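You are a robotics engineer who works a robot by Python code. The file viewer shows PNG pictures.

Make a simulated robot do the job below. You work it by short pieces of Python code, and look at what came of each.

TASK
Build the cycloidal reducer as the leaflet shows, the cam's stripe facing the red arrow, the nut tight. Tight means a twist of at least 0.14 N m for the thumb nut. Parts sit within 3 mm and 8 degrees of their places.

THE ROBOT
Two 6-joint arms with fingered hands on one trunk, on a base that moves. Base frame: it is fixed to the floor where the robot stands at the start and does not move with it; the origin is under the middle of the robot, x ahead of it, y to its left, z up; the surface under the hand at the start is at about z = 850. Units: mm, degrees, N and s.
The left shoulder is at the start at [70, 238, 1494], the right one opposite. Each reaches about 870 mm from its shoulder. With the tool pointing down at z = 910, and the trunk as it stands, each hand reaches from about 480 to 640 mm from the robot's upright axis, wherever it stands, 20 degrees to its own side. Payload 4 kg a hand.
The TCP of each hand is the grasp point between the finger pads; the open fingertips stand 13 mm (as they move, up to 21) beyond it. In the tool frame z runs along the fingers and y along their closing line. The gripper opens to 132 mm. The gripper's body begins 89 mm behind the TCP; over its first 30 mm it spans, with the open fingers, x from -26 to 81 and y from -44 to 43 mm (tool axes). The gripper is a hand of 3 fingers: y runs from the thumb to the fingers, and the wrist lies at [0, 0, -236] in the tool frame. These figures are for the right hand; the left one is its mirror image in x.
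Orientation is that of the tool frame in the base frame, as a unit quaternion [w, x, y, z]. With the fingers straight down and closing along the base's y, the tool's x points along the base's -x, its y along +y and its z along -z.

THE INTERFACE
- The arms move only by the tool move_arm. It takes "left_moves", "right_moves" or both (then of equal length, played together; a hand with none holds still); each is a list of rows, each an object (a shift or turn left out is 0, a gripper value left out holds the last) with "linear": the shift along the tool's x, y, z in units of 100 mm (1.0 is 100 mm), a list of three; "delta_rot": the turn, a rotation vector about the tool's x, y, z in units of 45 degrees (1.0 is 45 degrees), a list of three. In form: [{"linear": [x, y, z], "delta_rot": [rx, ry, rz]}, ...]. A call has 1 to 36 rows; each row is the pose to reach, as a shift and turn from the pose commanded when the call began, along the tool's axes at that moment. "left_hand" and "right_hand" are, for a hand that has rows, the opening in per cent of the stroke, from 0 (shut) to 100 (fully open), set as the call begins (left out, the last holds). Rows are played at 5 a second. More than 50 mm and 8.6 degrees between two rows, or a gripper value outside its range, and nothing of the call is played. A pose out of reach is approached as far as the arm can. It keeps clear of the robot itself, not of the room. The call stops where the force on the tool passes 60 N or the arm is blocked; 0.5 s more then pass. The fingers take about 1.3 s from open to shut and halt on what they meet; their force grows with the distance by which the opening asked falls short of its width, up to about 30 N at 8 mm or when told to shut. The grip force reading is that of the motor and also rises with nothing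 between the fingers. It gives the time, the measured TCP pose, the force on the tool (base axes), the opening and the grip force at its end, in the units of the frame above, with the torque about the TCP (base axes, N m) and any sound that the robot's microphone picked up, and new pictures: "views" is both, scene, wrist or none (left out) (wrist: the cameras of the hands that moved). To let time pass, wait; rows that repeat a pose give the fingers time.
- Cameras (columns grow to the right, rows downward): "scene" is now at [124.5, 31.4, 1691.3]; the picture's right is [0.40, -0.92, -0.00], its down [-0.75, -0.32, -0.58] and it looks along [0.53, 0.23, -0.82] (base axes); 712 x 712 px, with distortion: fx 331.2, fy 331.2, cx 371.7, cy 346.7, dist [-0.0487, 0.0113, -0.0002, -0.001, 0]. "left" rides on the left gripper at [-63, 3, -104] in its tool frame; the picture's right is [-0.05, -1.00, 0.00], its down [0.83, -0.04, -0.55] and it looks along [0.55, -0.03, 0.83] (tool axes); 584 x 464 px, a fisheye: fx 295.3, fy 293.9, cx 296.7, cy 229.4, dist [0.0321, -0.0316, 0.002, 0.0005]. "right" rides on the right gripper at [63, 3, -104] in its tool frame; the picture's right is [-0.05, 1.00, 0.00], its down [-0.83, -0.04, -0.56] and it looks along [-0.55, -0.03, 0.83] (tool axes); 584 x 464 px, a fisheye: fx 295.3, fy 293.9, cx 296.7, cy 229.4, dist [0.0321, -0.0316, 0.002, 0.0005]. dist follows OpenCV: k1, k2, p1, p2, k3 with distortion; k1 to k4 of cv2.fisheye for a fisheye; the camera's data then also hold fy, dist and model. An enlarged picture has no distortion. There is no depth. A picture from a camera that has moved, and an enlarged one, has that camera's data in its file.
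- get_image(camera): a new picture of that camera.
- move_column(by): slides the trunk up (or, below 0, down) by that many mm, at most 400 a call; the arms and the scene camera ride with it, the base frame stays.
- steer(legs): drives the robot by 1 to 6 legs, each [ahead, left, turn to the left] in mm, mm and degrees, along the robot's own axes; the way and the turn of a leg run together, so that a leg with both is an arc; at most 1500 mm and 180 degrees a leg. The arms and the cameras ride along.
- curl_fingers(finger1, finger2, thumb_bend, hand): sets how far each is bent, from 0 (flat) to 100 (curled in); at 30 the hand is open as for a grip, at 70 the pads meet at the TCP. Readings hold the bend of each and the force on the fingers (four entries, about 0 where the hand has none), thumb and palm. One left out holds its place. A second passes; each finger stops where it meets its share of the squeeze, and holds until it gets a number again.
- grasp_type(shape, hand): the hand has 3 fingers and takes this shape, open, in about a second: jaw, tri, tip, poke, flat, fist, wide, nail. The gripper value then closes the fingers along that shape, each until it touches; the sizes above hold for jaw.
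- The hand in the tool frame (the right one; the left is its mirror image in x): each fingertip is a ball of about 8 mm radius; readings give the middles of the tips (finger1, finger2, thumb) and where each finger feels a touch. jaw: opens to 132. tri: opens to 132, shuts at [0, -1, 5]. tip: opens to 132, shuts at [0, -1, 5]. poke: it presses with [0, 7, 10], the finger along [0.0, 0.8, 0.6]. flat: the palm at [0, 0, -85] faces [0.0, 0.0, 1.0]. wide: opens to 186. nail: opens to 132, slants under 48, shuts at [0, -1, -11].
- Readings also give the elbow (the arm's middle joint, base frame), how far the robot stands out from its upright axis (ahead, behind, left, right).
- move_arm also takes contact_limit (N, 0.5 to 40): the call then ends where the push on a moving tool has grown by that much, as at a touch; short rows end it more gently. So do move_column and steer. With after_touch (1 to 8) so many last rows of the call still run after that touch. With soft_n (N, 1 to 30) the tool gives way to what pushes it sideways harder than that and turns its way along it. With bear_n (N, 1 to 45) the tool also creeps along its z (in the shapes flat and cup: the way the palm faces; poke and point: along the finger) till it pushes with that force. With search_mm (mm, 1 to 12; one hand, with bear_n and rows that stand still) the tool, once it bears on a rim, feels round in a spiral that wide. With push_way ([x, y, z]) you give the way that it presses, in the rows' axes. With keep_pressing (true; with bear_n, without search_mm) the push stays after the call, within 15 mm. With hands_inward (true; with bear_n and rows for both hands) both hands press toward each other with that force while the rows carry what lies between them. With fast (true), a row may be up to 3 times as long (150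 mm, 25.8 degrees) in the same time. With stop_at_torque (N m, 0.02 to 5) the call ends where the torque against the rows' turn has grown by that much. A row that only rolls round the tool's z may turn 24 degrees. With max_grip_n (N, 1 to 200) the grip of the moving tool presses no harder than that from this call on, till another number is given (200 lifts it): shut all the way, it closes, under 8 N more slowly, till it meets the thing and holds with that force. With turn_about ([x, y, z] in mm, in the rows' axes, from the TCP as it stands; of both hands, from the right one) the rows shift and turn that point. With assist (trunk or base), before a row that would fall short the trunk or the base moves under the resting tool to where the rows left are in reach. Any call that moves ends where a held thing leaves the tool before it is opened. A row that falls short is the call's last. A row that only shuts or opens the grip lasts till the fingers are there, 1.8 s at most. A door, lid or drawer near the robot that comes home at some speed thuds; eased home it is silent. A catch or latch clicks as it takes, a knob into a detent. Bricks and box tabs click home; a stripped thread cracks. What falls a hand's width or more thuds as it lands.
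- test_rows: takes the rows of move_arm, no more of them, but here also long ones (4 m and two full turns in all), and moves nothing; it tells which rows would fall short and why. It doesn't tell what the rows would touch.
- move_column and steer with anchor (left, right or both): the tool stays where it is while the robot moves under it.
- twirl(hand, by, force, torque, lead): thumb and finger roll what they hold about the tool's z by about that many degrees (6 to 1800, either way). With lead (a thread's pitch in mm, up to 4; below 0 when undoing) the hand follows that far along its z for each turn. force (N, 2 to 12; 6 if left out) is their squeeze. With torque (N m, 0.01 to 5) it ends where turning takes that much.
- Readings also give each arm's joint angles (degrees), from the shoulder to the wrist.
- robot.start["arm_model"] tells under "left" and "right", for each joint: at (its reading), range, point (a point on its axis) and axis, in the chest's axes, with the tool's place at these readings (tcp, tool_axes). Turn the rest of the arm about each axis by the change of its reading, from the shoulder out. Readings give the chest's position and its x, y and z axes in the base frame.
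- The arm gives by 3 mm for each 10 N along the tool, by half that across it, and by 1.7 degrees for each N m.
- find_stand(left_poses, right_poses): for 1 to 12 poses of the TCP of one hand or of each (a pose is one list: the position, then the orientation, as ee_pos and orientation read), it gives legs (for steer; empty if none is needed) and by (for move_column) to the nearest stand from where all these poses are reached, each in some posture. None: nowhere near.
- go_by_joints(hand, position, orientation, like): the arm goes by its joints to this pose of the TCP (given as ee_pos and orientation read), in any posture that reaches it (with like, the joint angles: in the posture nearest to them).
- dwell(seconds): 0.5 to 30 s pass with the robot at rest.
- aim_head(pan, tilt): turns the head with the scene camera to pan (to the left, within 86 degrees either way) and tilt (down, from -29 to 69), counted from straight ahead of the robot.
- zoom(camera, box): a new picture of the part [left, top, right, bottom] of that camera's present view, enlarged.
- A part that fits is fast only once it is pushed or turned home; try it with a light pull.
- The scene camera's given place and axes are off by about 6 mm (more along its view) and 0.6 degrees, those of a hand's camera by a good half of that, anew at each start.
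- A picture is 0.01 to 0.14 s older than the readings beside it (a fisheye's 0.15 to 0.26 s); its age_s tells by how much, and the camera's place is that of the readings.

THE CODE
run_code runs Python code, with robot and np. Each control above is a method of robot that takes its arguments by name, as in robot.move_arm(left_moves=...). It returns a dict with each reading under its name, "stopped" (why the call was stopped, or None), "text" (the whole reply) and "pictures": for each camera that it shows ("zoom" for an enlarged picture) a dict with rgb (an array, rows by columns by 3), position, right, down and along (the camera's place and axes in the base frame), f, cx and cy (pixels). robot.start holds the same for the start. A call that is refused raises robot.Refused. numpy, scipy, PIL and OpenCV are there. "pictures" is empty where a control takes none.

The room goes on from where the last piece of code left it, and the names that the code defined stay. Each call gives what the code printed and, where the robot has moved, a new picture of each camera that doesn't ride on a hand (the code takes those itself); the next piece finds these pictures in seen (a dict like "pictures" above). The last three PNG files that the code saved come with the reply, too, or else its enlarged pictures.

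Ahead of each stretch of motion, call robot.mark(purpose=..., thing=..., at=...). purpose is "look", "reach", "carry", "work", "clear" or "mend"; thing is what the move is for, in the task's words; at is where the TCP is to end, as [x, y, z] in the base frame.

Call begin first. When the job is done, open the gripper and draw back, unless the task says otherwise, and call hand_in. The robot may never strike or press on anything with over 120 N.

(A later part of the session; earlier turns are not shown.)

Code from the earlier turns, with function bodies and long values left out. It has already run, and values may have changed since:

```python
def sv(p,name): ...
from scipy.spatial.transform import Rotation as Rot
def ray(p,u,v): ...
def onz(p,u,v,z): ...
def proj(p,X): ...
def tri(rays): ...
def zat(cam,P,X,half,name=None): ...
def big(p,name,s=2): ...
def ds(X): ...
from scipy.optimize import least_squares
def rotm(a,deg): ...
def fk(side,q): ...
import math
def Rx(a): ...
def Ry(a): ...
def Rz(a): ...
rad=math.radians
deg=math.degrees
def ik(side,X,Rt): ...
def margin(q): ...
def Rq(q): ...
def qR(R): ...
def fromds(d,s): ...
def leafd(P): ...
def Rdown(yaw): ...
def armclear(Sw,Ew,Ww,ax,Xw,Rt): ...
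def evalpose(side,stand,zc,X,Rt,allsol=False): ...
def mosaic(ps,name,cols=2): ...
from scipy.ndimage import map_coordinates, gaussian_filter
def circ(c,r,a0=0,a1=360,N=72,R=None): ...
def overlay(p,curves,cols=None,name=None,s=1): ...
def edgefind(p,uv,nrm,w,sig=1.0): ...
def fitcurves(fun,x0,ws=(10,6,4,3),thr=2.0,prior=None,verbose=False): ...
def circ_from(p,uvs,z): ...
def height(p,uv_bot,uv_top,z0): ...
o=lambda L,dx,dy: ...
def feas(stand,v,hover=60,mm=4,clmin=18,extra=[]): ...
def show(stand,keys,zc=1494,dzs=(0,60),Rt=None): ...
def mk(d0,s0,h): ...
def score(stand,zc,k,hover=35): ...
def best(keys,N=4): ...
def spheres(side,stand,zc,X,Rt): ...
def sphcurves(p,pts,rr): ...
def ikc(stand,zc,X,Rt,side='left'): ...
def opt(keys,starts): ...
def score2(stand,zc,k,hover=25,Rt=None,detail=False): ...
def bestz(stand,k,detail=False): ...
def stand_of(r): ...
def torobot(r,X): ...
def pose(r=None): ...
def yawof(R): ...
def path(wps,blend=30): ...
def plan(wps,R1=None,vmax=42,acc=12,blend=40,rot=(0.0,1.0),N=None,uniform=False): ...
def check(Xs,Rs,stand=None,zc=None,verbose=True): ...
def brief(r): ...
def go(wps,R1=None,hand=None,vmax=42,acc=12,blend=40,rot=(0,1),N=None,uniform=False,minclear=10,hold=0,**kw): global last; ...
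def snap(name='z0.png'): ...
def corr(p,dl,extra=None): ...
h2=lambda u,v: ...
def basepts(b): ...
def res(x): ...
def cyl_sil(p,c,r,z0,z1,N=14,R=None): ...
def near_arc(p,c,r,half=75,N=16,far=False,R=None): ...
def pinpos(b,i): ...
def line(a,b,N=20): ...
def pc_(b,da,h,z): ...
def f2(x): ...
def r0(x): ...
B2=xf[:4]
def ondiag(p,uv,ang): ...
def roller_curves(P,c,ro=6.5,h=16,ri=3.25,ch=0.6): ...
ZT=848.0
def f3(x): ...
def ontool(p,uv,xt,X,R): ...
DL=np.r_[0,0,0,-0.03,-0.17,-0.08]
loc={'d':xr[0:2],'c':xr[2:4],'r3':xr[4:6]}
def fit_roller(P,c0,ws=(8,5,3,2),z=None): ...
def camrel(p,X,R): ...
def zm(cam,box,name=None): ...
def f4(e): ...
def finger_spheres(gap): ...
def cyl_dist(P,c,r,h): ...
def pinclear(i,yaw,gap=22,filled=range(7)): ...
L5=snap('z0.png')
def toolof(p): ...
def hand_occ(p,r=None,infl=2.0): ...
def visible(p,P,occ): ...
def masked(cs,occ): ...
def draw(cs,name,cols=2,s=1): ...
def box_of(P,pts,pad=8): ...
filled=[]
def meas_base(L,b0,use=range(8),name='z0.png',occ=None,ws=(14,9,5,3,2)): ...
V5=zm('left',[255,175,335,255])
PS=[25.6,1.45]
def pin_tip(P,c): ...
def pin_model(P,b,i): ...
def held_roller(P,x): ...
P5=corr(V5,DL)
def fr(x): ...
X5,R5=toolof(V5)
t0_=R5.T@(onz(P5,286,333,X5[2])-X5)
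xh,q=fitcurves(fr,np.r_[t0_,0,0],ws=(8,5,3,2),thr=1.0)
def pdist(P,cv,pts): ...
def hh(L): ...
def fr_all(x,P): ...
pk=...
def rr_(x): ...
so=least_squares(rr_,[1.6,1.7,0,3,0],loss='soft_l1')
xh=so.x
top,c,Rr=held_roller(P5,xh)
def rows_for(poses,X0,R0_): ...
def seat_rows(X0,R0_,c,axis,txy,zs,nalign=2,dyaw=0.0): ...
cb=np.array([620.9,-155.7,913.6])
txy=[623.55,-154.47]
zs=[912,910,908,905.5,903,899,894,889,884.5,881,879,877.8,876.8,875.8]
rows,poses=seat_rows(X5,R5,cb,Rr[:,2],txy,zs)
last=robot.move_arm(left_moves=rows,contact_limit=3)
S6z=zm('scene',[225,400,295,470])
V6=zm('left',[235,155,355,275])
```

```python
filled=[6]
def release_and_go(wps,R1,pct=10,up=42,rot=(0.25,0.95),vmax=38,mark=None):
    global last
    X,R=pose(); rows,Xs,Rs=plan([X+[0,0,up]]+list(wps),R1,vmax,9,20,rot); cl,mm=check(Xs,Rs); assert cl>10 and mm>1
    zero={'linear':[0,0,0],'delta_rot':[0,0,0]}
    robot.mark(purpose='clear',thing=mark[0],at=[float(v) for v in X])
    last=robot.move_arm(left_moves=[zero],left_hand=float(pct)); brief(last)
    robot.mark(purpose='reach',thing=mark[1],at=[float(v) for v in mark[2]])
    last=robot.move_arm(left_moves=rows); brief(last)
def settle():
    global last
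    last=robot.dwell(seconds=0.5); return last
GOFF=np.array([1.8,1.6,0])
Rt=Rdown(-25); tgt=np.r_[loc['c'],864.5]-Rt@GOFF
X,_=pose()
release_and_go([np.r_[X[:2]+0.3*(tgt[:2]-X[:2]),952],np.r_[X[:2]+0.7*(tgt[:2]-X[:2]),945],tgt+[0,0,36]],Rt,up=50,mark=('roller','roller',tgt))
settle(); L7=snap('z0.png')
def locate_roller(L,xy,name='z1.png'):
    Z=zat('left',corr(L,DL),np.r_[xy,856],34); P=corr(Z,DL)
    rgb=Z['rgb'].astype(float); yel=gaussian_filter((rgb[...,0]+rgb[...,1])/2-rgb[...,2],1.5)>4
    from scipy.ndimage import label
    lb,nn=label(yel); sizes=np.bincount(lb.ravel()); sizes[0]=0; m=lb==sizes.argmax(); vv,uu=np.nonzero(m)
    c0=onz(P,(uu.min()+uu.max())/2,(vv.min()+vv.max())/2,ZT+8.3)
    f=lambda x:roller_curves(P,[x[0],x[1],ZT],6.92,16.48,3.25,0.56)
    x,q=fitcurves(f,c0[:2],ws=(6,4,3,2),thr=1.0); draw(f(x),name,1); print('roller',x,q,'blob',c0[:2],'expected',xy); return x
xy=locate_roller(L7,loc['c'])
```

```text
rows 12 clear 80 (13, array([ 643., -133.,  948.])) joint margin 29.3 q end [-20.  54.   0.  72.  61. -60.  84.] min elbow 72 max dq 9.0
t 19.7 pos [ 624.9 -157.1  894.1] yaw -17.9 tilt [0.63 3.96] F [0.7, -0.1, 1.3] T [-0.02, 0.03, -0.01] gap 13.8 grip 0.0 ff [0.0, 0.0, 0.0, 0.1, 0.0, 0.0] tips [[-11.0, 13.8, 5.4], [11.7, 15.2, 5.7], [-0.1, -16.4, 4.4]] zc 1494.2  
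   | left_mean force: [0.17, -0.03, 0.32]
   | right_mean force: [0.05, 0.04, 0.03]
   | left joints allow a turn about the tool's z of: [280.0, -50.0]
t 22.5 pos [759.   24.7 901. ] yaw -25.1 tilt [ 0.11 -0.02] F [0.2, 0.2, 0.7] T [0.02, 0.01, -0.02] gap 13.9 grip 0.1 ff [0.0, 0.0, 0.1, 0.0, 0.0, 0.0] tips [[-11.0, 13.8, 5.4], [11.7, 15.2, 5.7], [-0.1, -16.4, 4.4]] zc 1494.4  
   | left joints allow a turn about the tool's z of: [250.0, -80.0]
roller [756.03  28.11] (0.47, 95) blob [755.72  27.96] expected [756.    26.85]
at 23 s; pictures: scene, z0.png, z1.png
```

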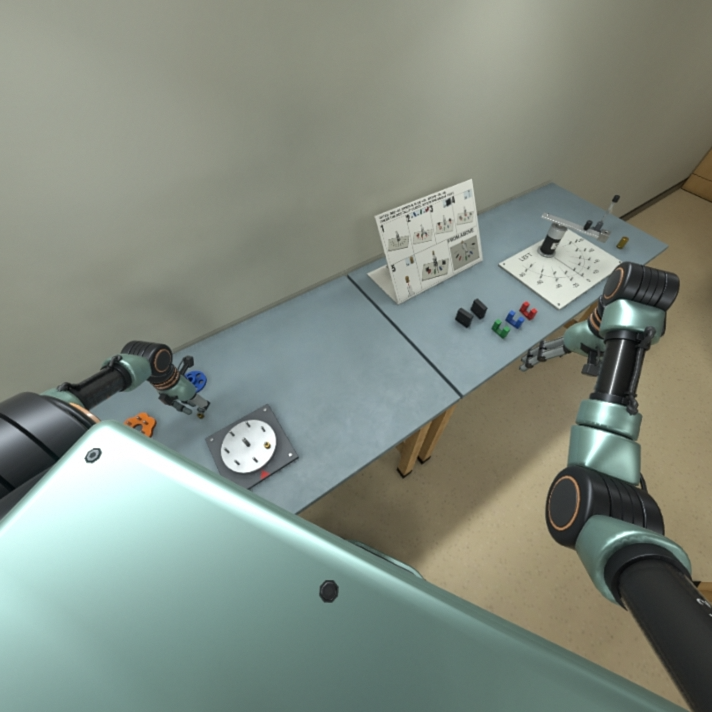

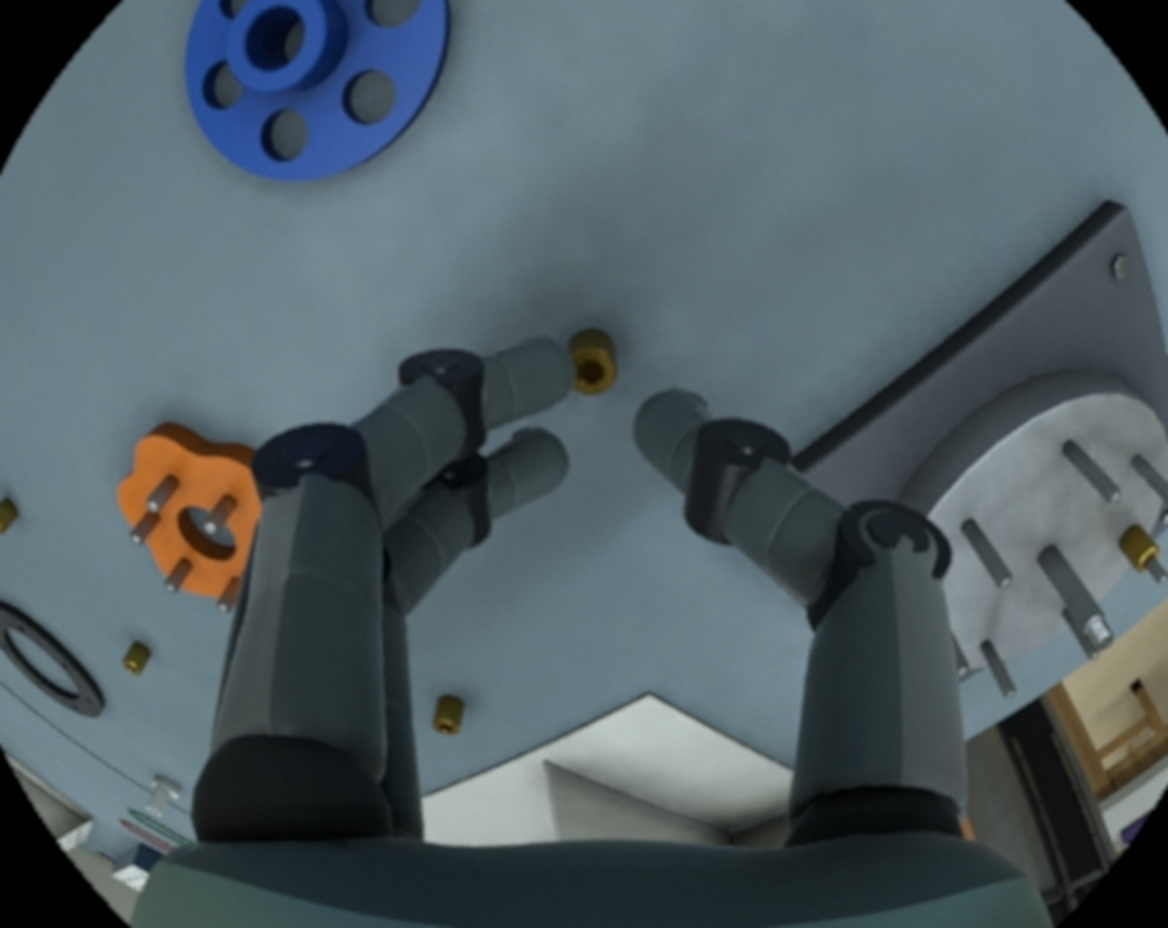

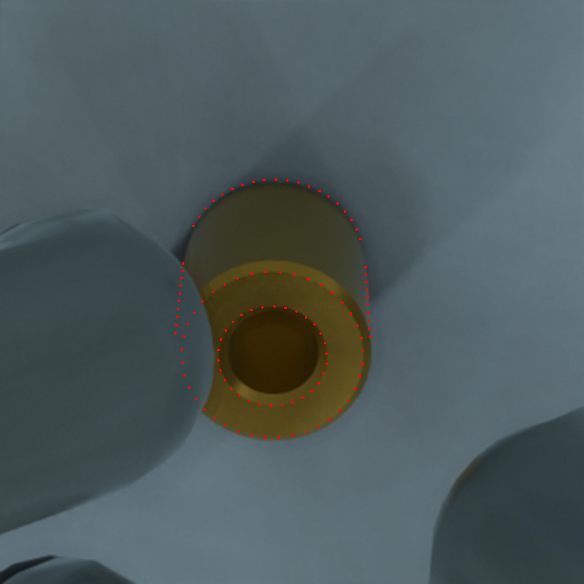

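```python
Vblue=zm('left',[85,0,235,100]); Vdisc=zm('left',[50,200,150,310]); Vr3b=zm('left',[205,337,245,377]); Vb7=zm('left',[48,308,88,348])
def pick(L,xy,z,R1,off,pct,grip,thing,closewait=0.8,vmax=16):
    global last
    Xc,Rc=toolof(L); Xr,_=pose(); tgt=np.r_[xy,z]-R1@np.array(off); t2=tgt+(Xr-Xc)
    robot.mark(purpose='reach',thing=thing,at=[float(v) for v in tgt])
    dz=Xr[2]-t2[2]
    go([t2+[0,0,dz*0.6],t2],R1,hand=pct,vmax=vmax,acc=6,blend=12,rot=(0,0.6),minclear=8)
    return tgt
def close(grip,wait=0.5):
    global last
    zero={'linear':[0,0,0],'delta_rot':[0,0,0]}
    last=robot.move_arm(left_moves=[zero],left_hand=0,max_grip_n=grip); brief(last)
    if wait: last=robot.dwell(seconds=wait); brief(last)
pick(L7,xy,864.7,Rdown(-25),GOFF,19,7,'roller')
close(7)
V8=zm('left',[255,175,335,255],'z0.png')
```

```text
rows 5 clear 57 (13, array([758.,  25., 865.])) joint margin 46.7 q end [-14.  47.   0.  63.  56. -59.  78.] min elbow 63 max dq 3.3
t 24.3 pos [754.6  25.6 864.9] yaw -25.1 tilt [0. 0.] F [1.0, 0.0, -0.1] T [0.01, 0.01, -0.02] gap 26.0 grip 0.0 ff [0.1, 0.0, 0.1, 0.0, 0.1, 0.1] tips [[-12.4, 19.4, 5.3], [11.5, 20.9, 4.7], [0.5, -21.9, 4.2]] zc 1494.4  
   | left joints allow a turn about the tool's z of: [250.0, -90.0]
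t 25.9 pos [755.   25.1 864.6] yaw -25.1 tilt [0. 0.] F [-0.7, 0.9, -0.6] T [-0.01, -0.02, 0.0] gap 5.0 grip 7.6 ff [3.3, 2.7, 0.1, 0.0, 5.1, 0.1] tips [[-12.3, 9.1, 5.2], [11.6, 7.8, 5.0], [-0.5, -11.6, 4.0]] zc 1494.3  
   | left_mean force: [0.03, 0.07, 0.23]
   | left_touch: [[-7.7, 5.2, 4.9], [6.4, 4.3, 5.0], [-0.6, -4.5, 3.7]]
   | right_mean force: [-0.12, -0.36, 0.05]
   | left joints allow a turn about the tool's z of: [250.0, -90.0]
t 26.4 pos [756.8  25.1 864.9] yaw -25.1 tilt [0. 0.] F [0.5, -0.7, 0.3] T [0.03, -0.01, -0.02] gap 4.9 grip 6.8 ff [3.5, 2.9, 0.0, 0.0, 5.6, 0.0] tips [[-12.3, 9.1, 5.2], [11.6, 7.8, 5.0], [-0.3, -10.2, 3.3]] zc 1494.4  
   | left_mean force: [-0.3, 0.13, -0.11]
   | left_touch: [[-7.4, 5.7, 4.6], [5.8, 5.5, 4.6], [-0.8, -3.5, 4.0]]
   | right_mean force: [-0.16, -0.54, 0.11]
at 26 s; pictures: scene, z0.png
```

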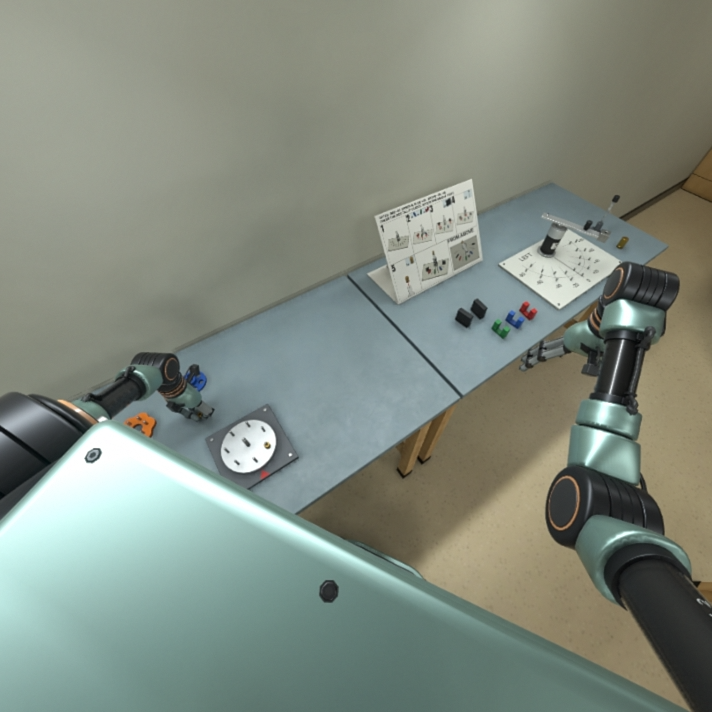

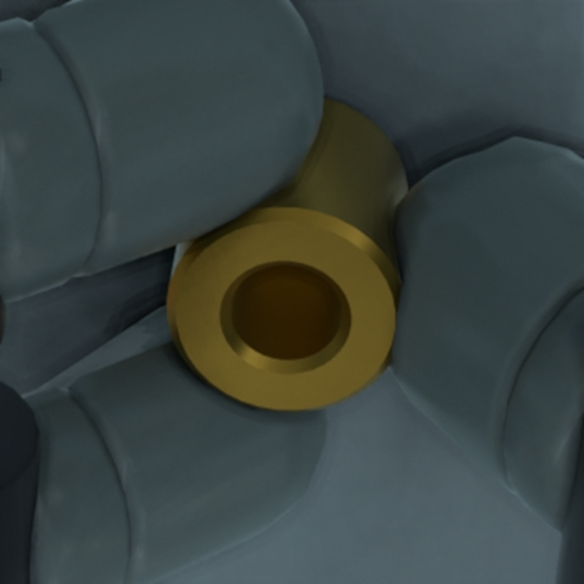

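```python
BW=np.array([637.2,-106.6,877.7,-157.4])
def carry_roller(i,yaw,via=(),rot=(0.1,0.85),up=45,hz=930):
    Rt=Rdown(yaw); c=pinpos(BW,i); tgt=np.r_[c[:2],hz]-Rt@np.array([1.6,0.8,0]); X,_=pose()
    robot.mark(purpose='carry',thing='roller',at=[float(tgt[0]),float(tgt[1]),894.5])
    v=list(via) or [X+[0,0,up],np.r_[X[:2]+0.3*(tgt[:2]-X[:2]),953]]
    go(v+[np.r_[tgt[:2],955],tgt],Rt,vmax=36,acc=9,blend=28,rot=rot); settle(); return snap(None)
def edge_strength(P,cv):
    uv=proj(P,cv); d=np.gradient(uv,axis=0); d/=np.linalg.norm(d,axis=1)[:,None]+1e-9; nr=np.stack([d[:,1],-d[:,0]],1); G=P['_g1.0']
    a=np.stack([map_coordinates(G[...,k],[(uv+1.5*nr)[:,1],(uv+1.5*nr)[:,0]],order=1,mode='nearest')-map_coordinates(G[...,k],[(uv-1.5*nr)[:,1],(uv-1.5*nr)[:,0]],order=1,mode='nearest') for k in range(3)],1)
    return np.minimum(np.linalg.norm(a,axis=1),14)
def roller_in_hand(z0,name='z1.png',rot=np.zeros(3)):
    V=zm('left',[255,175,335,255]); P=corr(V,DL,np.r_[0,0,0,rot]); P['_raw']=V
    def top_curves(x):
        top,c,Rr=held_roller(P,x); z=Rr[:,2]
        return [circ(top,6.36,N=48,R=Rr),circ(top,3.81,N=32,R=Rr),near_arc(P,top-.56*z,3.25,80,14,True,Rr),near_arc(P,top-.56*z,6.92,80,20,False,Rr)]
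    def bot_curve(x):
        top,c,Rr=held_roller(P,x); cv=near_arc(P,c+.56*Rr[:,2],6.92,85,60,False,Rr); uv=proj(P,cv); k=np.argsort(uv[:,0])
        return cv[np.sort(k[(uv[k,0]>uv[:,0].mean()+62)&(uv[k,0]<uv[:,0].max()-3)])]
    best_=max(((sum(edge_strength(P,cv).sum() for cv in top_curves([a,b,z0,2,0])),a,b) for a in np.arange(-1,4,0.12) for b in np.arange(-0.5,3.6,0.12)))
    x=np.array([best_[1],best_[2],z0,2,0.])
    rgb=P['_g1.0']; Y=(rgb[...,0]+rgb[...,1])/2-rgb[...,2]
    def ysc(x):
        cv=bot_curve(x); uv=proj(P,cv); d=np.gradient(uv,axis=0); d/=np.linalg.norm(d,axis=1)[:,None]+1e-9; nr=np.stack([d[:,1],-d[:,0]],1)
        return np.abs((map_coordinates(Y,(uv+2*nr).T[::-1],order=1)-map_coordinates(Y,(uv-2*nr).T[::-1],order=1)).mean())+edge_strength(P,cv).mean()
    b2=max((ysc([x[0],x[1],z0,a,b])-0.01*((a-2)**2+b*b),a,b) for a in np.arange(-6,9,0.5) for b in np.arange(-6,6.1,0.5)); x[3:]=b2[1:]
    m=len(bot_curve(x)); top,c,Rr=held_roller(P,x); ang=[deg(math.atan2(*(Rr.T@(q_-c))[[1,0]])) for q_ in bot_curve(x)[[0,-1]]]
    if ang[1]<ang[0]: ang[1]+=360
    def f(x):
        top,c,Rr=held_roller(P,x); return [(P,cv) for cv in top_curves(x)]+[(P,circ(c+.56*Rr[:,2],6.92,ang[0],ang[1],24,Rr))]
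    x,q=fitcurves(f,x,ws=(3,2,2),thr=1.0,prior=lambda x:[(x[2]-z0)/0.15])
    top,c,Rr=held_roller(P,x); overlay(P,[k[1] for k in f(x)]+cyl_sil(P,c,6.92,0,16,14,Rr),name=name,s=2)
    print('in hand',x,q,'bottom',c,'axis',Rr[:,2]); return c,Rr[:,2],V
PS[0]=25.3
L9=carry_roller(5,-30)
xb=meas_base(L9,BW,occ=hand_occ(L9,infl=1))
cb,axb,V9=roller_in_hand(0.6,rot=xb[4:]); print('pin',pinpos(xb,5))
```

```text
rows 12 clear 61 (13, array([757.,  25., 871.])) joint margin 34.7 q end [-21.  38.   0. 103.  35. -80. 105.] min elbow 64 max dq 8.3
t 29.3 pos [ 667.6 -150.2  930.7] yaw -29.8 tilt [-0.17 -0.19] F [0.1, -0.6, 0.0] T [0.01, 0.0, -0.01] gap 4.9 grip 6.7 ff [3.8, 2.9, 0.0, 0.0, 5.3, 0.1] tips [[-12.3, 9.1, 5.2], [11.6, 7.8, 5.0], [-0.3, -10.2, 3.3]] zc 1494.4  
   | left_touch: [[-6.8, 6.3, 4.5], [6.0, 3.2, 4.6], [-0.9, -4.1, 3.9]]
   | left joints allow a turn about the tool's z of: [270.0, -60.0]
base [ 637.77 -105.01  877.7  -157.39] rot [ 0.02 -0.09 -0.04] (0.35, 138) pins [0, 1, 4, 5]
in hand [0.98 2.1  0.88 3.09 1.08] (0.39, 138) bottom [ 667.31 -146.04  912.9 ] axis [0.05 0.04 1.  ]
pin [ 666.78 -145.73  877.7 ]
at 30 s; pictures: scene, z0.png, z1.png
```

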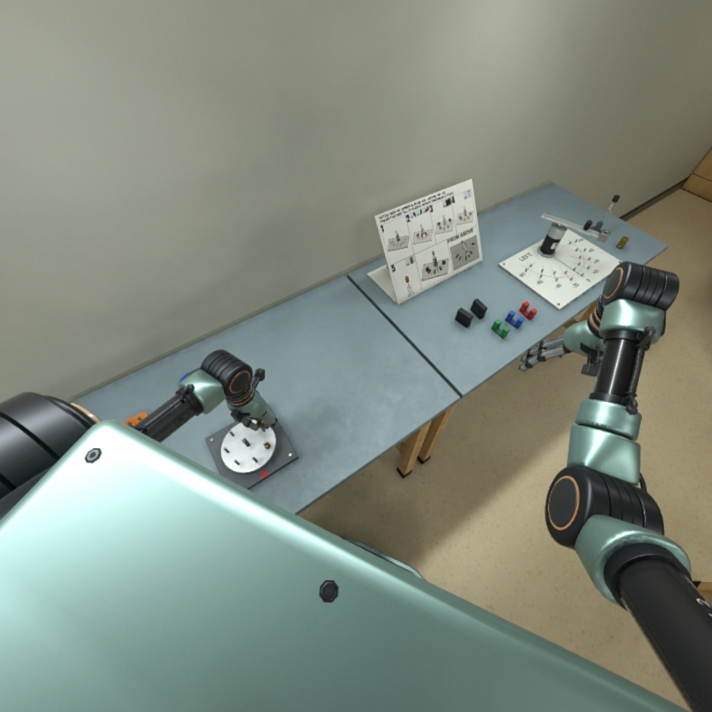

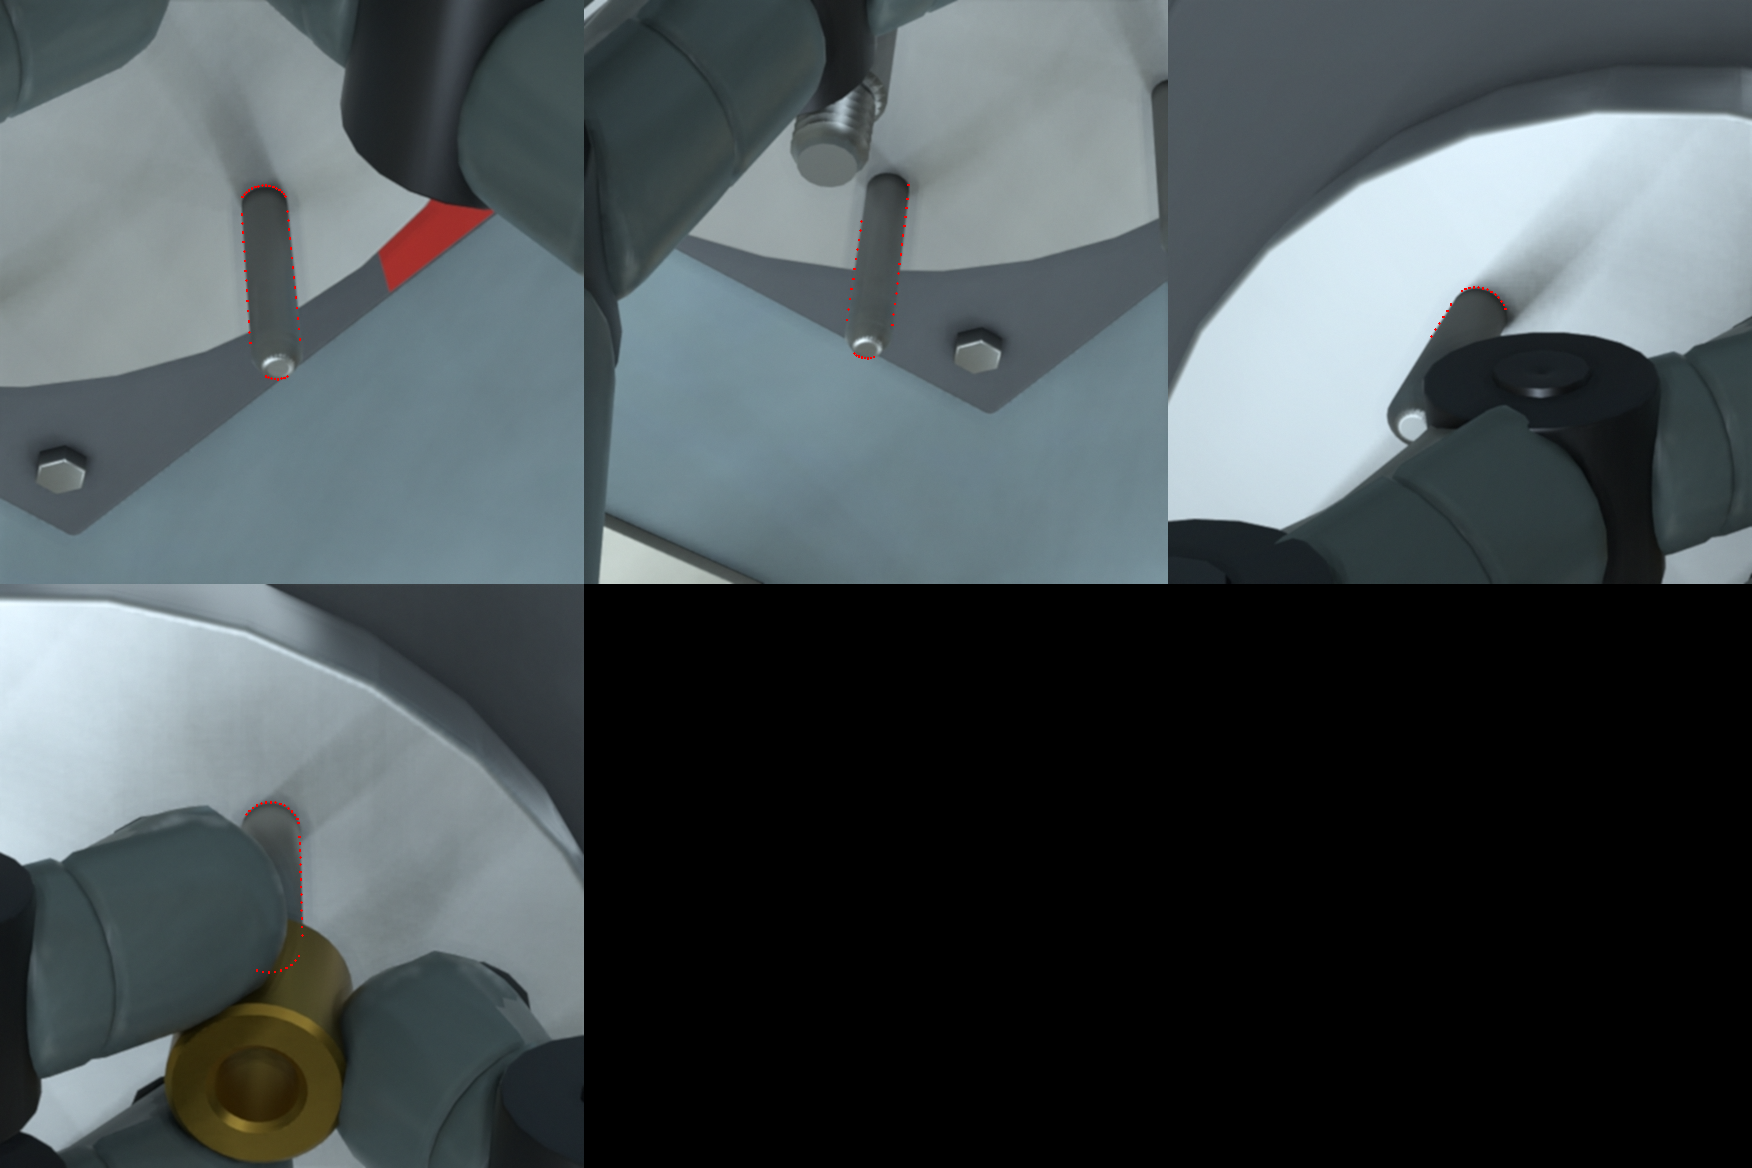

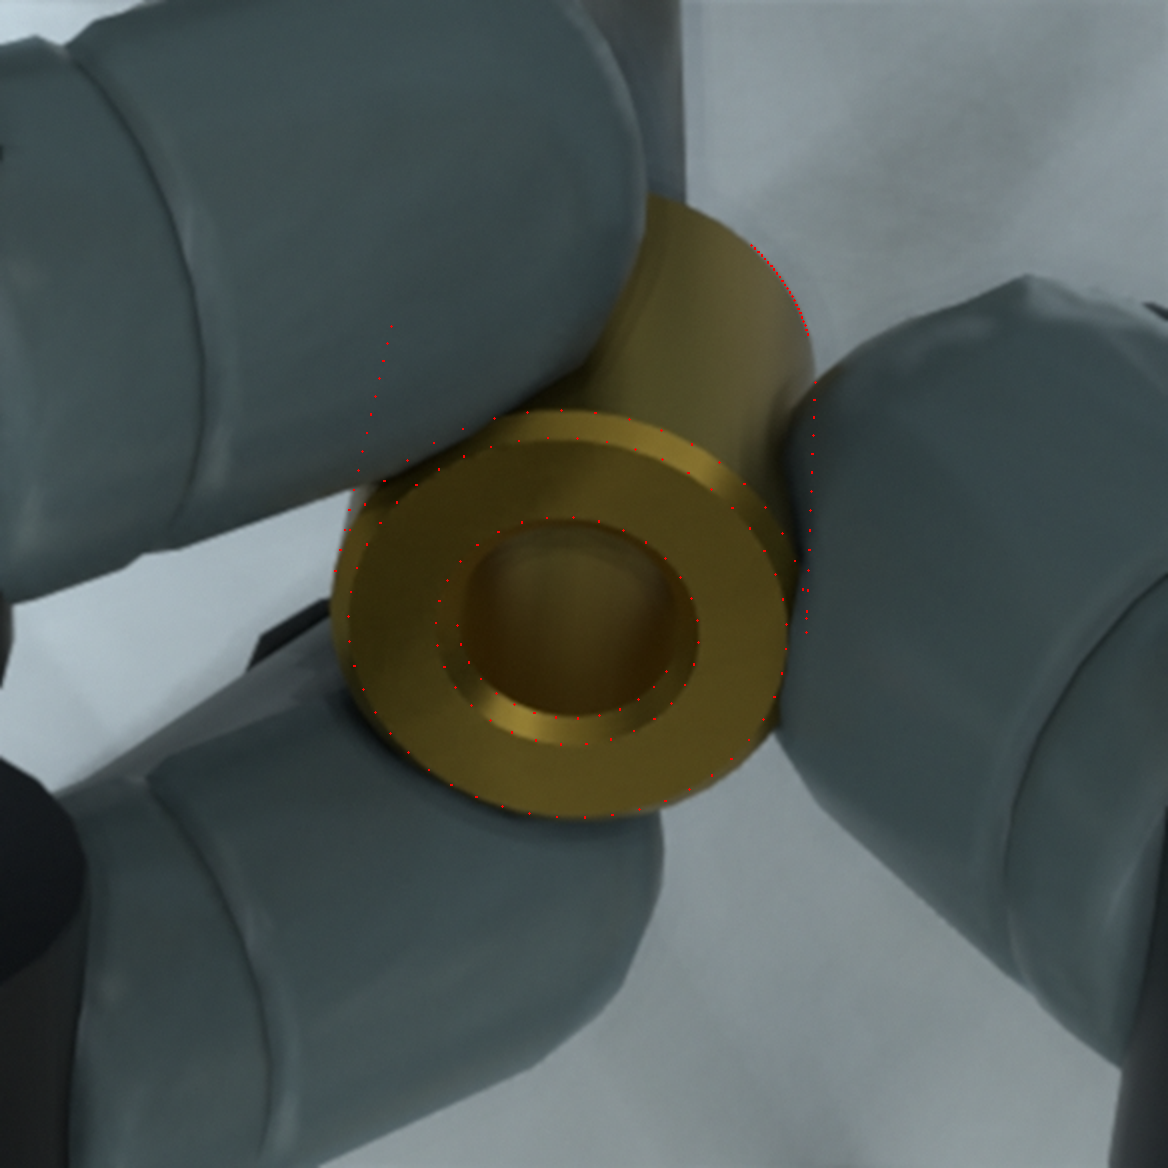

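```python
def seat_roller(V,cb,axb,xb,i,name='z0.png'):
    global last
    X,R=toolof(V); pp=pinpos(xb,i); zb=xb[2]; h0=cb[2]-zb
    zs=[zb+h for h in (h0-1.2,h0-3,30.3,27.8,25.3,21.3,16.3,11.3,6.7,3.2,1.2,0,-1,-2)]
    rows,poses=seat_rows(X,R,cb,axb,pp[:2],zs); cl,mm=check([p[0] for p in poses],[p[1] for p in poses]); assert cl>8 and mm>1
    last=robot.move_arm(left_moves=rows,contact_limit=3); brief(last)
    V=zm('left',[235,155,355,275],name); print('expected TCP',poses[-3][0],'got',toolof(V)[0])
seat_roller(V9,cb,axb,xb,5)
```

```text
rows 14 clear 67 (14, array([ 667., -148.,  894.])) joint margin 34.9 q end [-20.  30.   0.  98.  26. -77. 101.] min elbow 98 max dq 3.1
t 32.9 pos [ 665.3 -149.   895.1] yaw -30.0 tilt [2.56 2.04] F [-0.2, -0.4, 1.8] T [0.01, 0.02, 0.01] gap 4.8 grip 7.3 ff [4.4, 3.6, 0.0, 0.1, 7.9, 0.0] tips [[-11.5, 9.3, 5.2], [12.2, 6.5, 5.3], [-0.3, -9.3, 3.0]] zc 1493.4  
   | left_touch: [[-7.6, 5.7, 5.2], [6.4, 3.8, 4.4], [1.0, -6.0, 6.3]]
   | left joints allow a turn about the tool's z of: [270.0, -70.0]
expected TCP [ 666.54 -148.07  894.97] got [ 666.7  -148.34  894.32]
at 33 s; pictures: scene, z0.png
```

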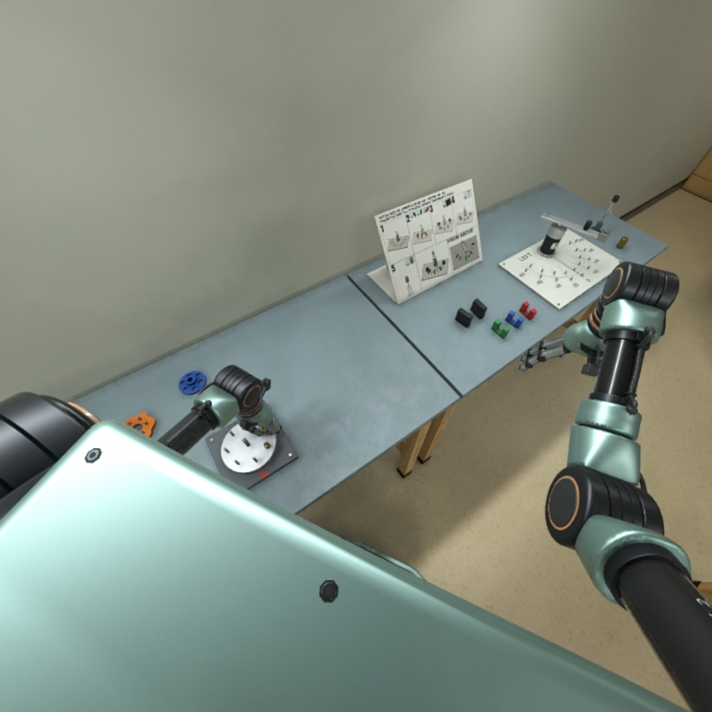

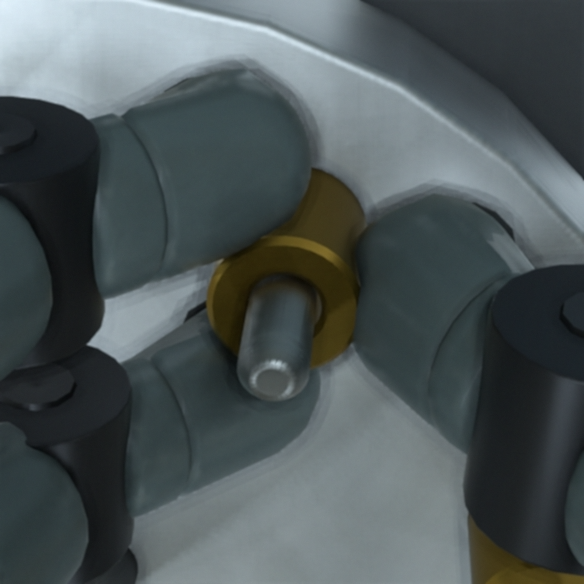

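```python
filled=[6,5]
Rt=Rdown(0); tgt=np.r_[loc['r3'],864.5]-Rt@GOFF; X,_=pose()
for wps in ([(685,-90,950),(685,20,915),(655,115,897),tgt+[0,0,30]],[(680,-90,950),(670,30,915),tgt+[0,0,30]]):
    rows,Xs,Rs=plan([X+[0,0,50]]+wps,Rt,38,9,20,(0.15,0.8)); check(Xs,Rs)
    for Xk,Rk in zip(Xs,Rs): r=ikc(stand_of(last),1494,Xk,Rk); print('   ',np.round(Xk),np.round(r[0]),round(r[1]),r[2])
print(robot.test_rows(left_moves=rows)['text'])
```

```text
rows 14 clear 56 (20, array([617., 156., 894.])) joint margin 2.2 q end [-64.  70.   0.  79.  93. -25. 101.] min elbow 79 max dq 8.9
    [ 665. -149.  901.] [-20.  31.   0. 100.  27. -77. 102.] 68 14
    [ 665. -149.  917.] [-21.  33.   0. 103.  28. -79. 104.] 69 14
    [ 667. -145.  940.] [-23.  38.   0. 107.  32. -80. 107.] 73 14
    [ 676. -115.  948.] [-27.  47.   0. 107.  39. -75. 112.] 82 13
    [685. -79. 946.] [-31.  55.   0. 104.  47. -67. 117.] 99 12
    [685. -43. 935.] [-36.  60.   0. 100.  52. -59. 120.] 97 9
    [685.  -7. 924.] [-40.  63.   0.  95.  58. -52. 120.] 87 9
    [682.  29. 913.] [-44.  66.   0.  90.  64. -46. 119.] 82 9
    [671.  64. 907.] [-49.  68.   0.  87.  71. -39. 118.] 74 20
    [660. 100. 900.] [-53.  68.   0.  82.  79. -35. 114.] 71 20
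    [644. 126. 896.] [-57.  69.   0.  80.  85. -31. 108.] 68 20
    [629. 143. 895.] [-61.  69.   0.  80.  89. -27. 104.] 61 20
    [620. 153. 895.] [-63.  70.   0.  79.  92. -25. 102.] 57 20
    [617. 156. 894.] [-63.  70.   0.  79.  93. -25. 101.] 56 20
  rows 14 clear 54 (20, array([644.,  93., 905.])) joint margin 2.2 q end [-64.  70.   0.  79.  93. -25. 101.] min elbow 79 max dq 8.9
    [ 665. -149.  901.] [-20.  31.   0. 100.  27. -77. 102.] 68 14
    [ 665. -149.  916.] [-21.  33.   0. 103.  28. -79. 104.] 69 14
    [ 666. -145.  939.] [-23.  38.   0. 107.  31. -81. 107.] 73 14
    [ 673. -117.  948.] [-27.  47.   0. 107.  39. -75. 113.] 82 13
    [679. -81. 947.] [-32.  55.   0. 105.  46. -67. 118.] 99 12
    [676. -45. 937.] [-38.  61.   0. 102.  52. -58. 122.] 96 9
    [673. -10. 927.] [-44.  65.   0.  98.  57. -50. 124.] 86 9
    [670.  25. 917.] [-48.  68.   0.  94.  63. -44. 123.] 76 8
    [658.  59. 910.] [-54.  71.   0.  90.  69. -36. 123.] 62 20
    [644.  93. 905.] [-59.  72.   0.  87.  77. -30. 120.] 54 20
    [632. 120. 900.] [-62.  72.   0.  84.  83. -27. 113.] 54 20
    [624. 140. 897.] [-63.  71.   0.  81.  88. -25. 107.] 55 20
    [619. 152. 895.] [-63.  70.   0.  79.  92. -25. 102.] 56 20
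    [617. 156. 894.] [-63.  70.   0.  79.  93. -25. 101.] 56 20
every row is in reach
left fingertips at the last pose, as now bent (base frame): [[629.0, 166.0, 888.0], [605.0, 163.0, 888.0], [617.0, 146.0, 890.0]]
at 33 s; pictures: scene
```

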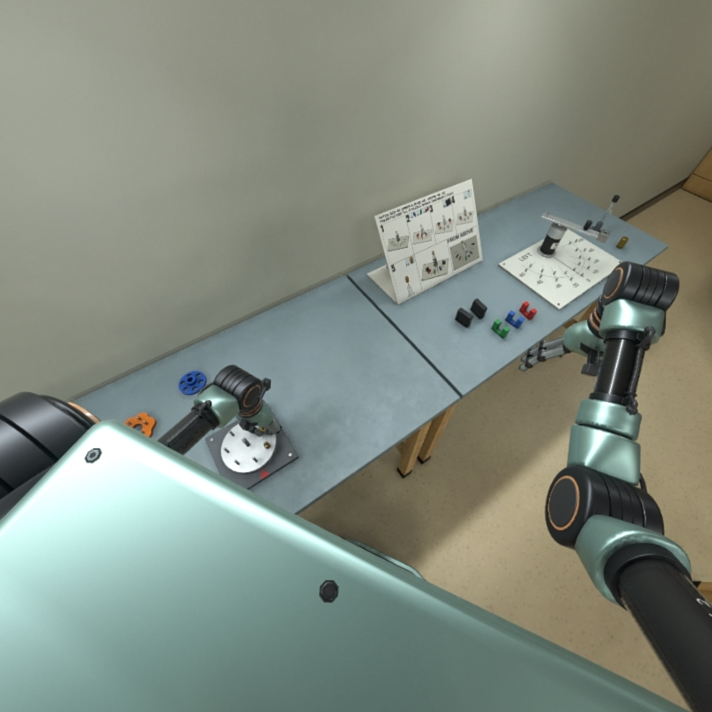

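```python
release_and_go([(685,-90,950),(685,20,913),(655,115,893),tgt+[0,0,24]],Rt,up=50,rot=(0.15,0.8),mark=('roller','roller',tgt))
settle(); L10=snap('z0.png'); xy=locate_roller(L10,loc['r3'])
```

```text
rows 14 clear 55 (20, array([617., 156., 888.])) joint margin 5.1 q end [-61.  67.   0.  78.  90. -27. 100.] min elbow 78 max dq 8.9
t 34.2 pos [ 665.6 -148.7  894.8] yaw -30.0 tilt [2.56 2.04] F [-0.3, 0.6, 2.8] T [0.0, 0.0, 0.02] gap 12.6 grip 0.1 ff [0.0, 0.1, 0.0, 0.0, 2.5, 0.0] tips [[-11.2, 13.3, 4.9], [12.4, 12.5, 5.6], [-0.4, -12.8, 2.2]] zc 1493.4  
   | left_mean force: [0.19, 0.21, 2.82]
   | left_touch: [-, -, [5.3, -14.8, 12.6]]
   | right_mean force: [-0.05, -0.09, -0.06]
   | left joints allow a turn about the tool's z of: [270.0, -70.0]
t 37.6 pos [616.8 157.7 886.8] yaw -0.0 tilt [0.   0.11] F [-0.6, 0.5, -0.4] T [0.02, 0.0, 0.0] gap 12.6 grip 0.1 ff [0.0, 0.0, 0.1, 0.0, 0.0, 0.1] tips [[-12.0, 13.8, 5.6], [12.1, 13.9, 5.5], [-1.1, -15.9, 3.8]] zc 1494.1  
   | left joints allow a turn about the tool's z of: [270.0, -70.0]
roller [616.46 159.13] (0.48, 88) blob [616.21 158.98] expected [615.59 157.68]
at 38 s; pictures: scene, z0.png, z1.png
```

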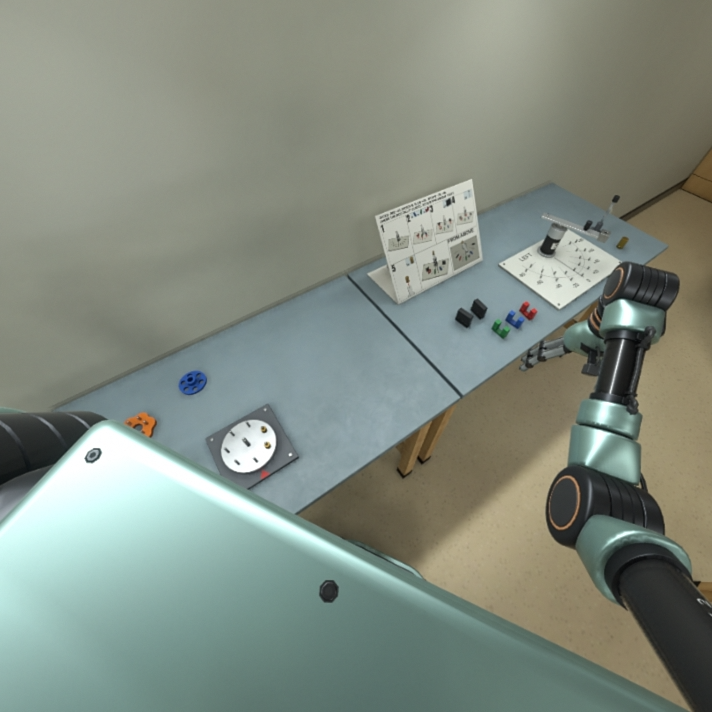

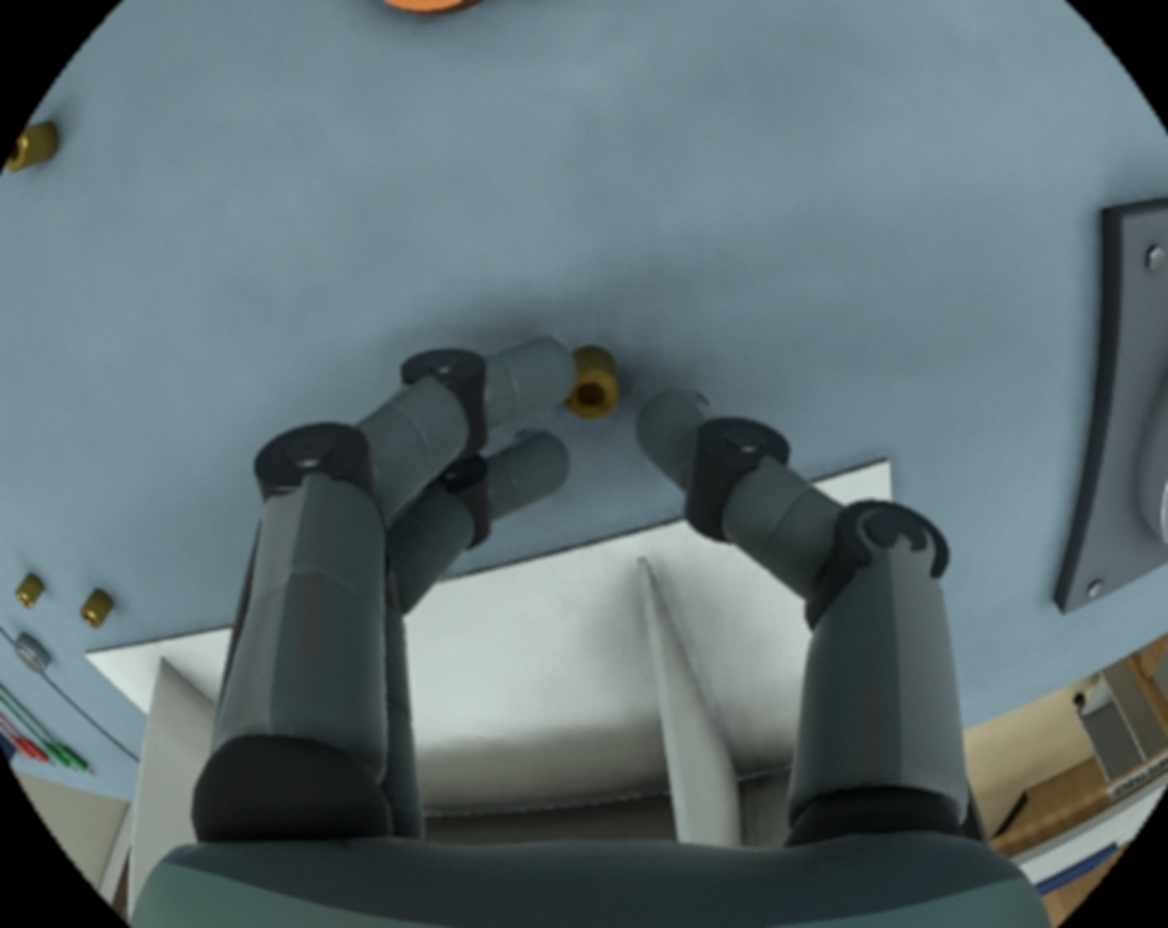

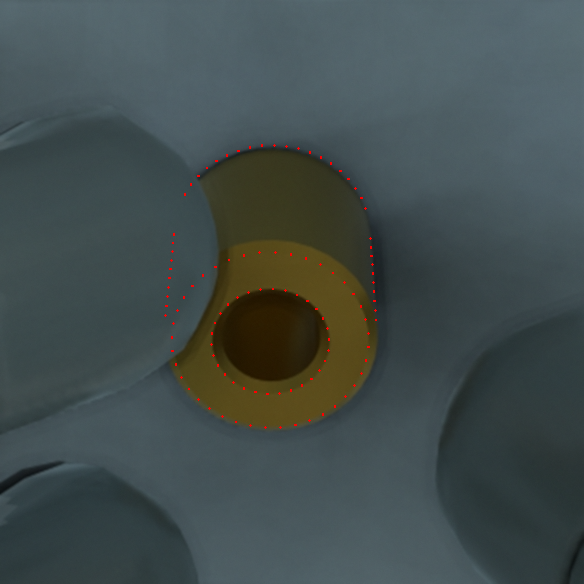

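```python
V10r2=zm('left',[28,284,68,324]); V10r1=zm('left',[0,275,40,315]); V10g=zm('left',[60,310,120,370])
GOFF=np.array([1.6,1.6,0])
pick(L10,xy,865.8,Rdown(0),GOFF,19,7,'roller',vmax=10)
close(7,wait=0)
V8=zm('left',[255,175,335,255],'z2.png'); zg=toolof(V8)[0][2]; print('grasp z',zg)
X,_=pose()
assert last['left_gripper_force']>3 and last['left_finger_gap']>2.5
L11=carry_roller(0,0,via=[X+[0,0,20],(650,100,900),(660,20,925),(640,-50,953)],hz=931)
xb=meas_base(L11,BW,occ=hand_occ(L11,infl=1))
cb,axb,V11=roller_in_hand(zg-864.2,rot=xb[4:]); print('pin',pinpos(xb,0))
```

```text
rows 4 clear 44 (9, array([616., 157., 866.])) joint margin 7.2 q end [-53.  60.   0.  72.  85. -32.  96.] min elbow 72 max dq 3.0
t 39.3 pos [616.1 155.9 865.8] yaw -0.0 tilt [0. 0.] F [-0.1, -0.7, 0.9] T [0.0, 0.02, -0.01] gap 24.3 grip 0.1 ff [0.1, 0.1, 0.0, 0.0, 0.1, 0.0] tips [[-12.3, 21.0, 5.0], [11.6, 20.2, 4.9], [-0.3, -21.7, 4.2]] zc 1494.1  
   | left joints allow a turn about the tool's z of: [270.0, -70.0]
t 40.6 pos [616.  156.2 866. ] yaw -0.0 tilt [0.   0.11] F [0.3, -0.7, 0.1] T [0.0, -0.03, -0.05] gap 2.1 grip 7.3 ff [3.3, 2.5, 0.0, 0.0, 5.0, 0.0] tips [[-12.6, 11.4, 5.8], [12.1, 11.1, 5.1], [0.1, -9.0, 4.3]] zc 1494.0  
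   | left_mean force: [0.04, 0.07, 0.18]
   | left_touch: [[-6.3, 7.6, 5.1], [5.6, 8.1, 5.8], [-0.2, -2.1, 5.0]]
   | right_mean force: [-0.18, -0.2, 0.07]
   | left joints allow a turn about the tool's z of: [270.0, -70.0]
grasp z 866.301909602343
Traceback (most recent call last):
  File "code50", line 8, in <module>
    assert last['left_gripper_force']>3 and last['left_finger_gap']>2.5
           ^^^^^^^^^^^^^^^^^^^^^^^^^^^^^^^^^^^^^^^^^^^^^^^^^^^^^^^^^^^^
AssertionError
at 41 s; pictures: scene, z2.png
```

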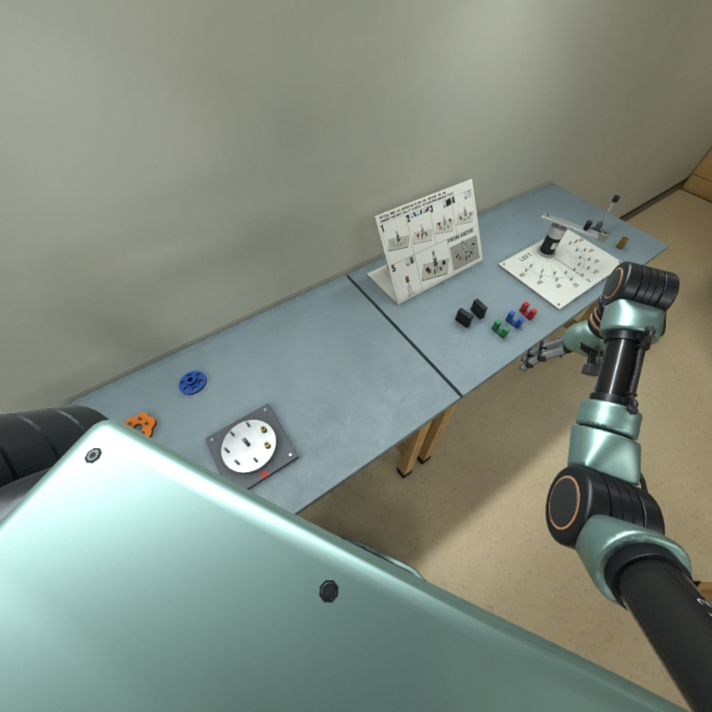

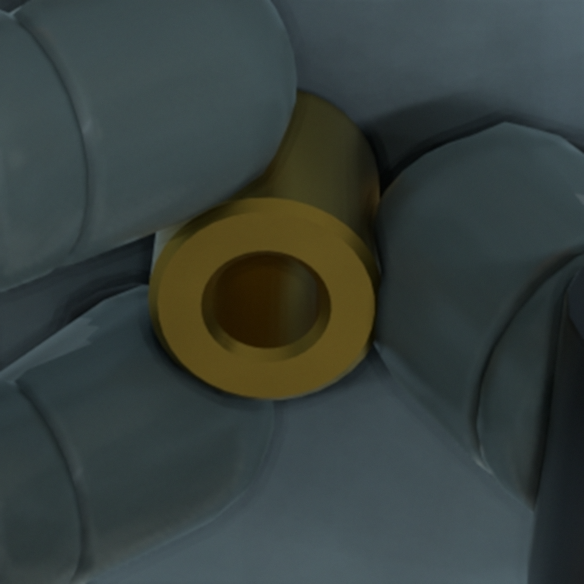

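```python
L11=carry_roller(0,0,via=[X+[0,0,20],(650,100,900),(660,20,925),(640,-50,953)],hz=931)
xb=meas_base(L11,BW,occ=hand_occ(L11,infl=1))
cb,axb,V11=roller_in_hand(zg-864.2,rot=xb[4:]); print('pin',pinpos(xb,0))
```

```text
rows 14 clear 47 (8, array([616., 156., 872.])) joint margin 7.2 q end [-36.  41.   0. 115.  33. -73. 143.] min elbow 74 max dq 9.4
t 43.9 pos [ 593.2 -127.5  931.9] yaw -0.0 tilt [-0.23 -0.23] F [-0.1, 0.4, 1.0] T [0.01, -0.01, -0.01] gap 2.5 grip 7.3 ff [5.4, 5.9, 0.0, 0.0, 5.6, 0.0] tips [[-12.3, 9.5, 5.1], [12.1, 11.1, 5.1], [0.2, -8.1, 3.9]] zc 1494.8  
   | left_touch: [[-5.3, 7.7, 4.6], [5.8, 7.7, 4.3], [-1.1, -0.6, 4.5]]
   | left joints allow a turn about the tool's z of: [310.0, -30.0]
base [ 636.9  -106.16  877.66 -157.68] rot [-0.08 -0.63 -0.01] (0.51, 347) pins [0, 1, 2, 3, 4, 5, 6, 7]
in hand [ 1.35  3.67  2.09 -5.52  6.64] (0.88, 79) bottom [ 589.12 -122.32  913.09] axis [ 0.12 -0.09  0.99]
pin [ 590.65 -125.15  877.66]
at 44 s; pictures: scene, z0.png, z1.png
```

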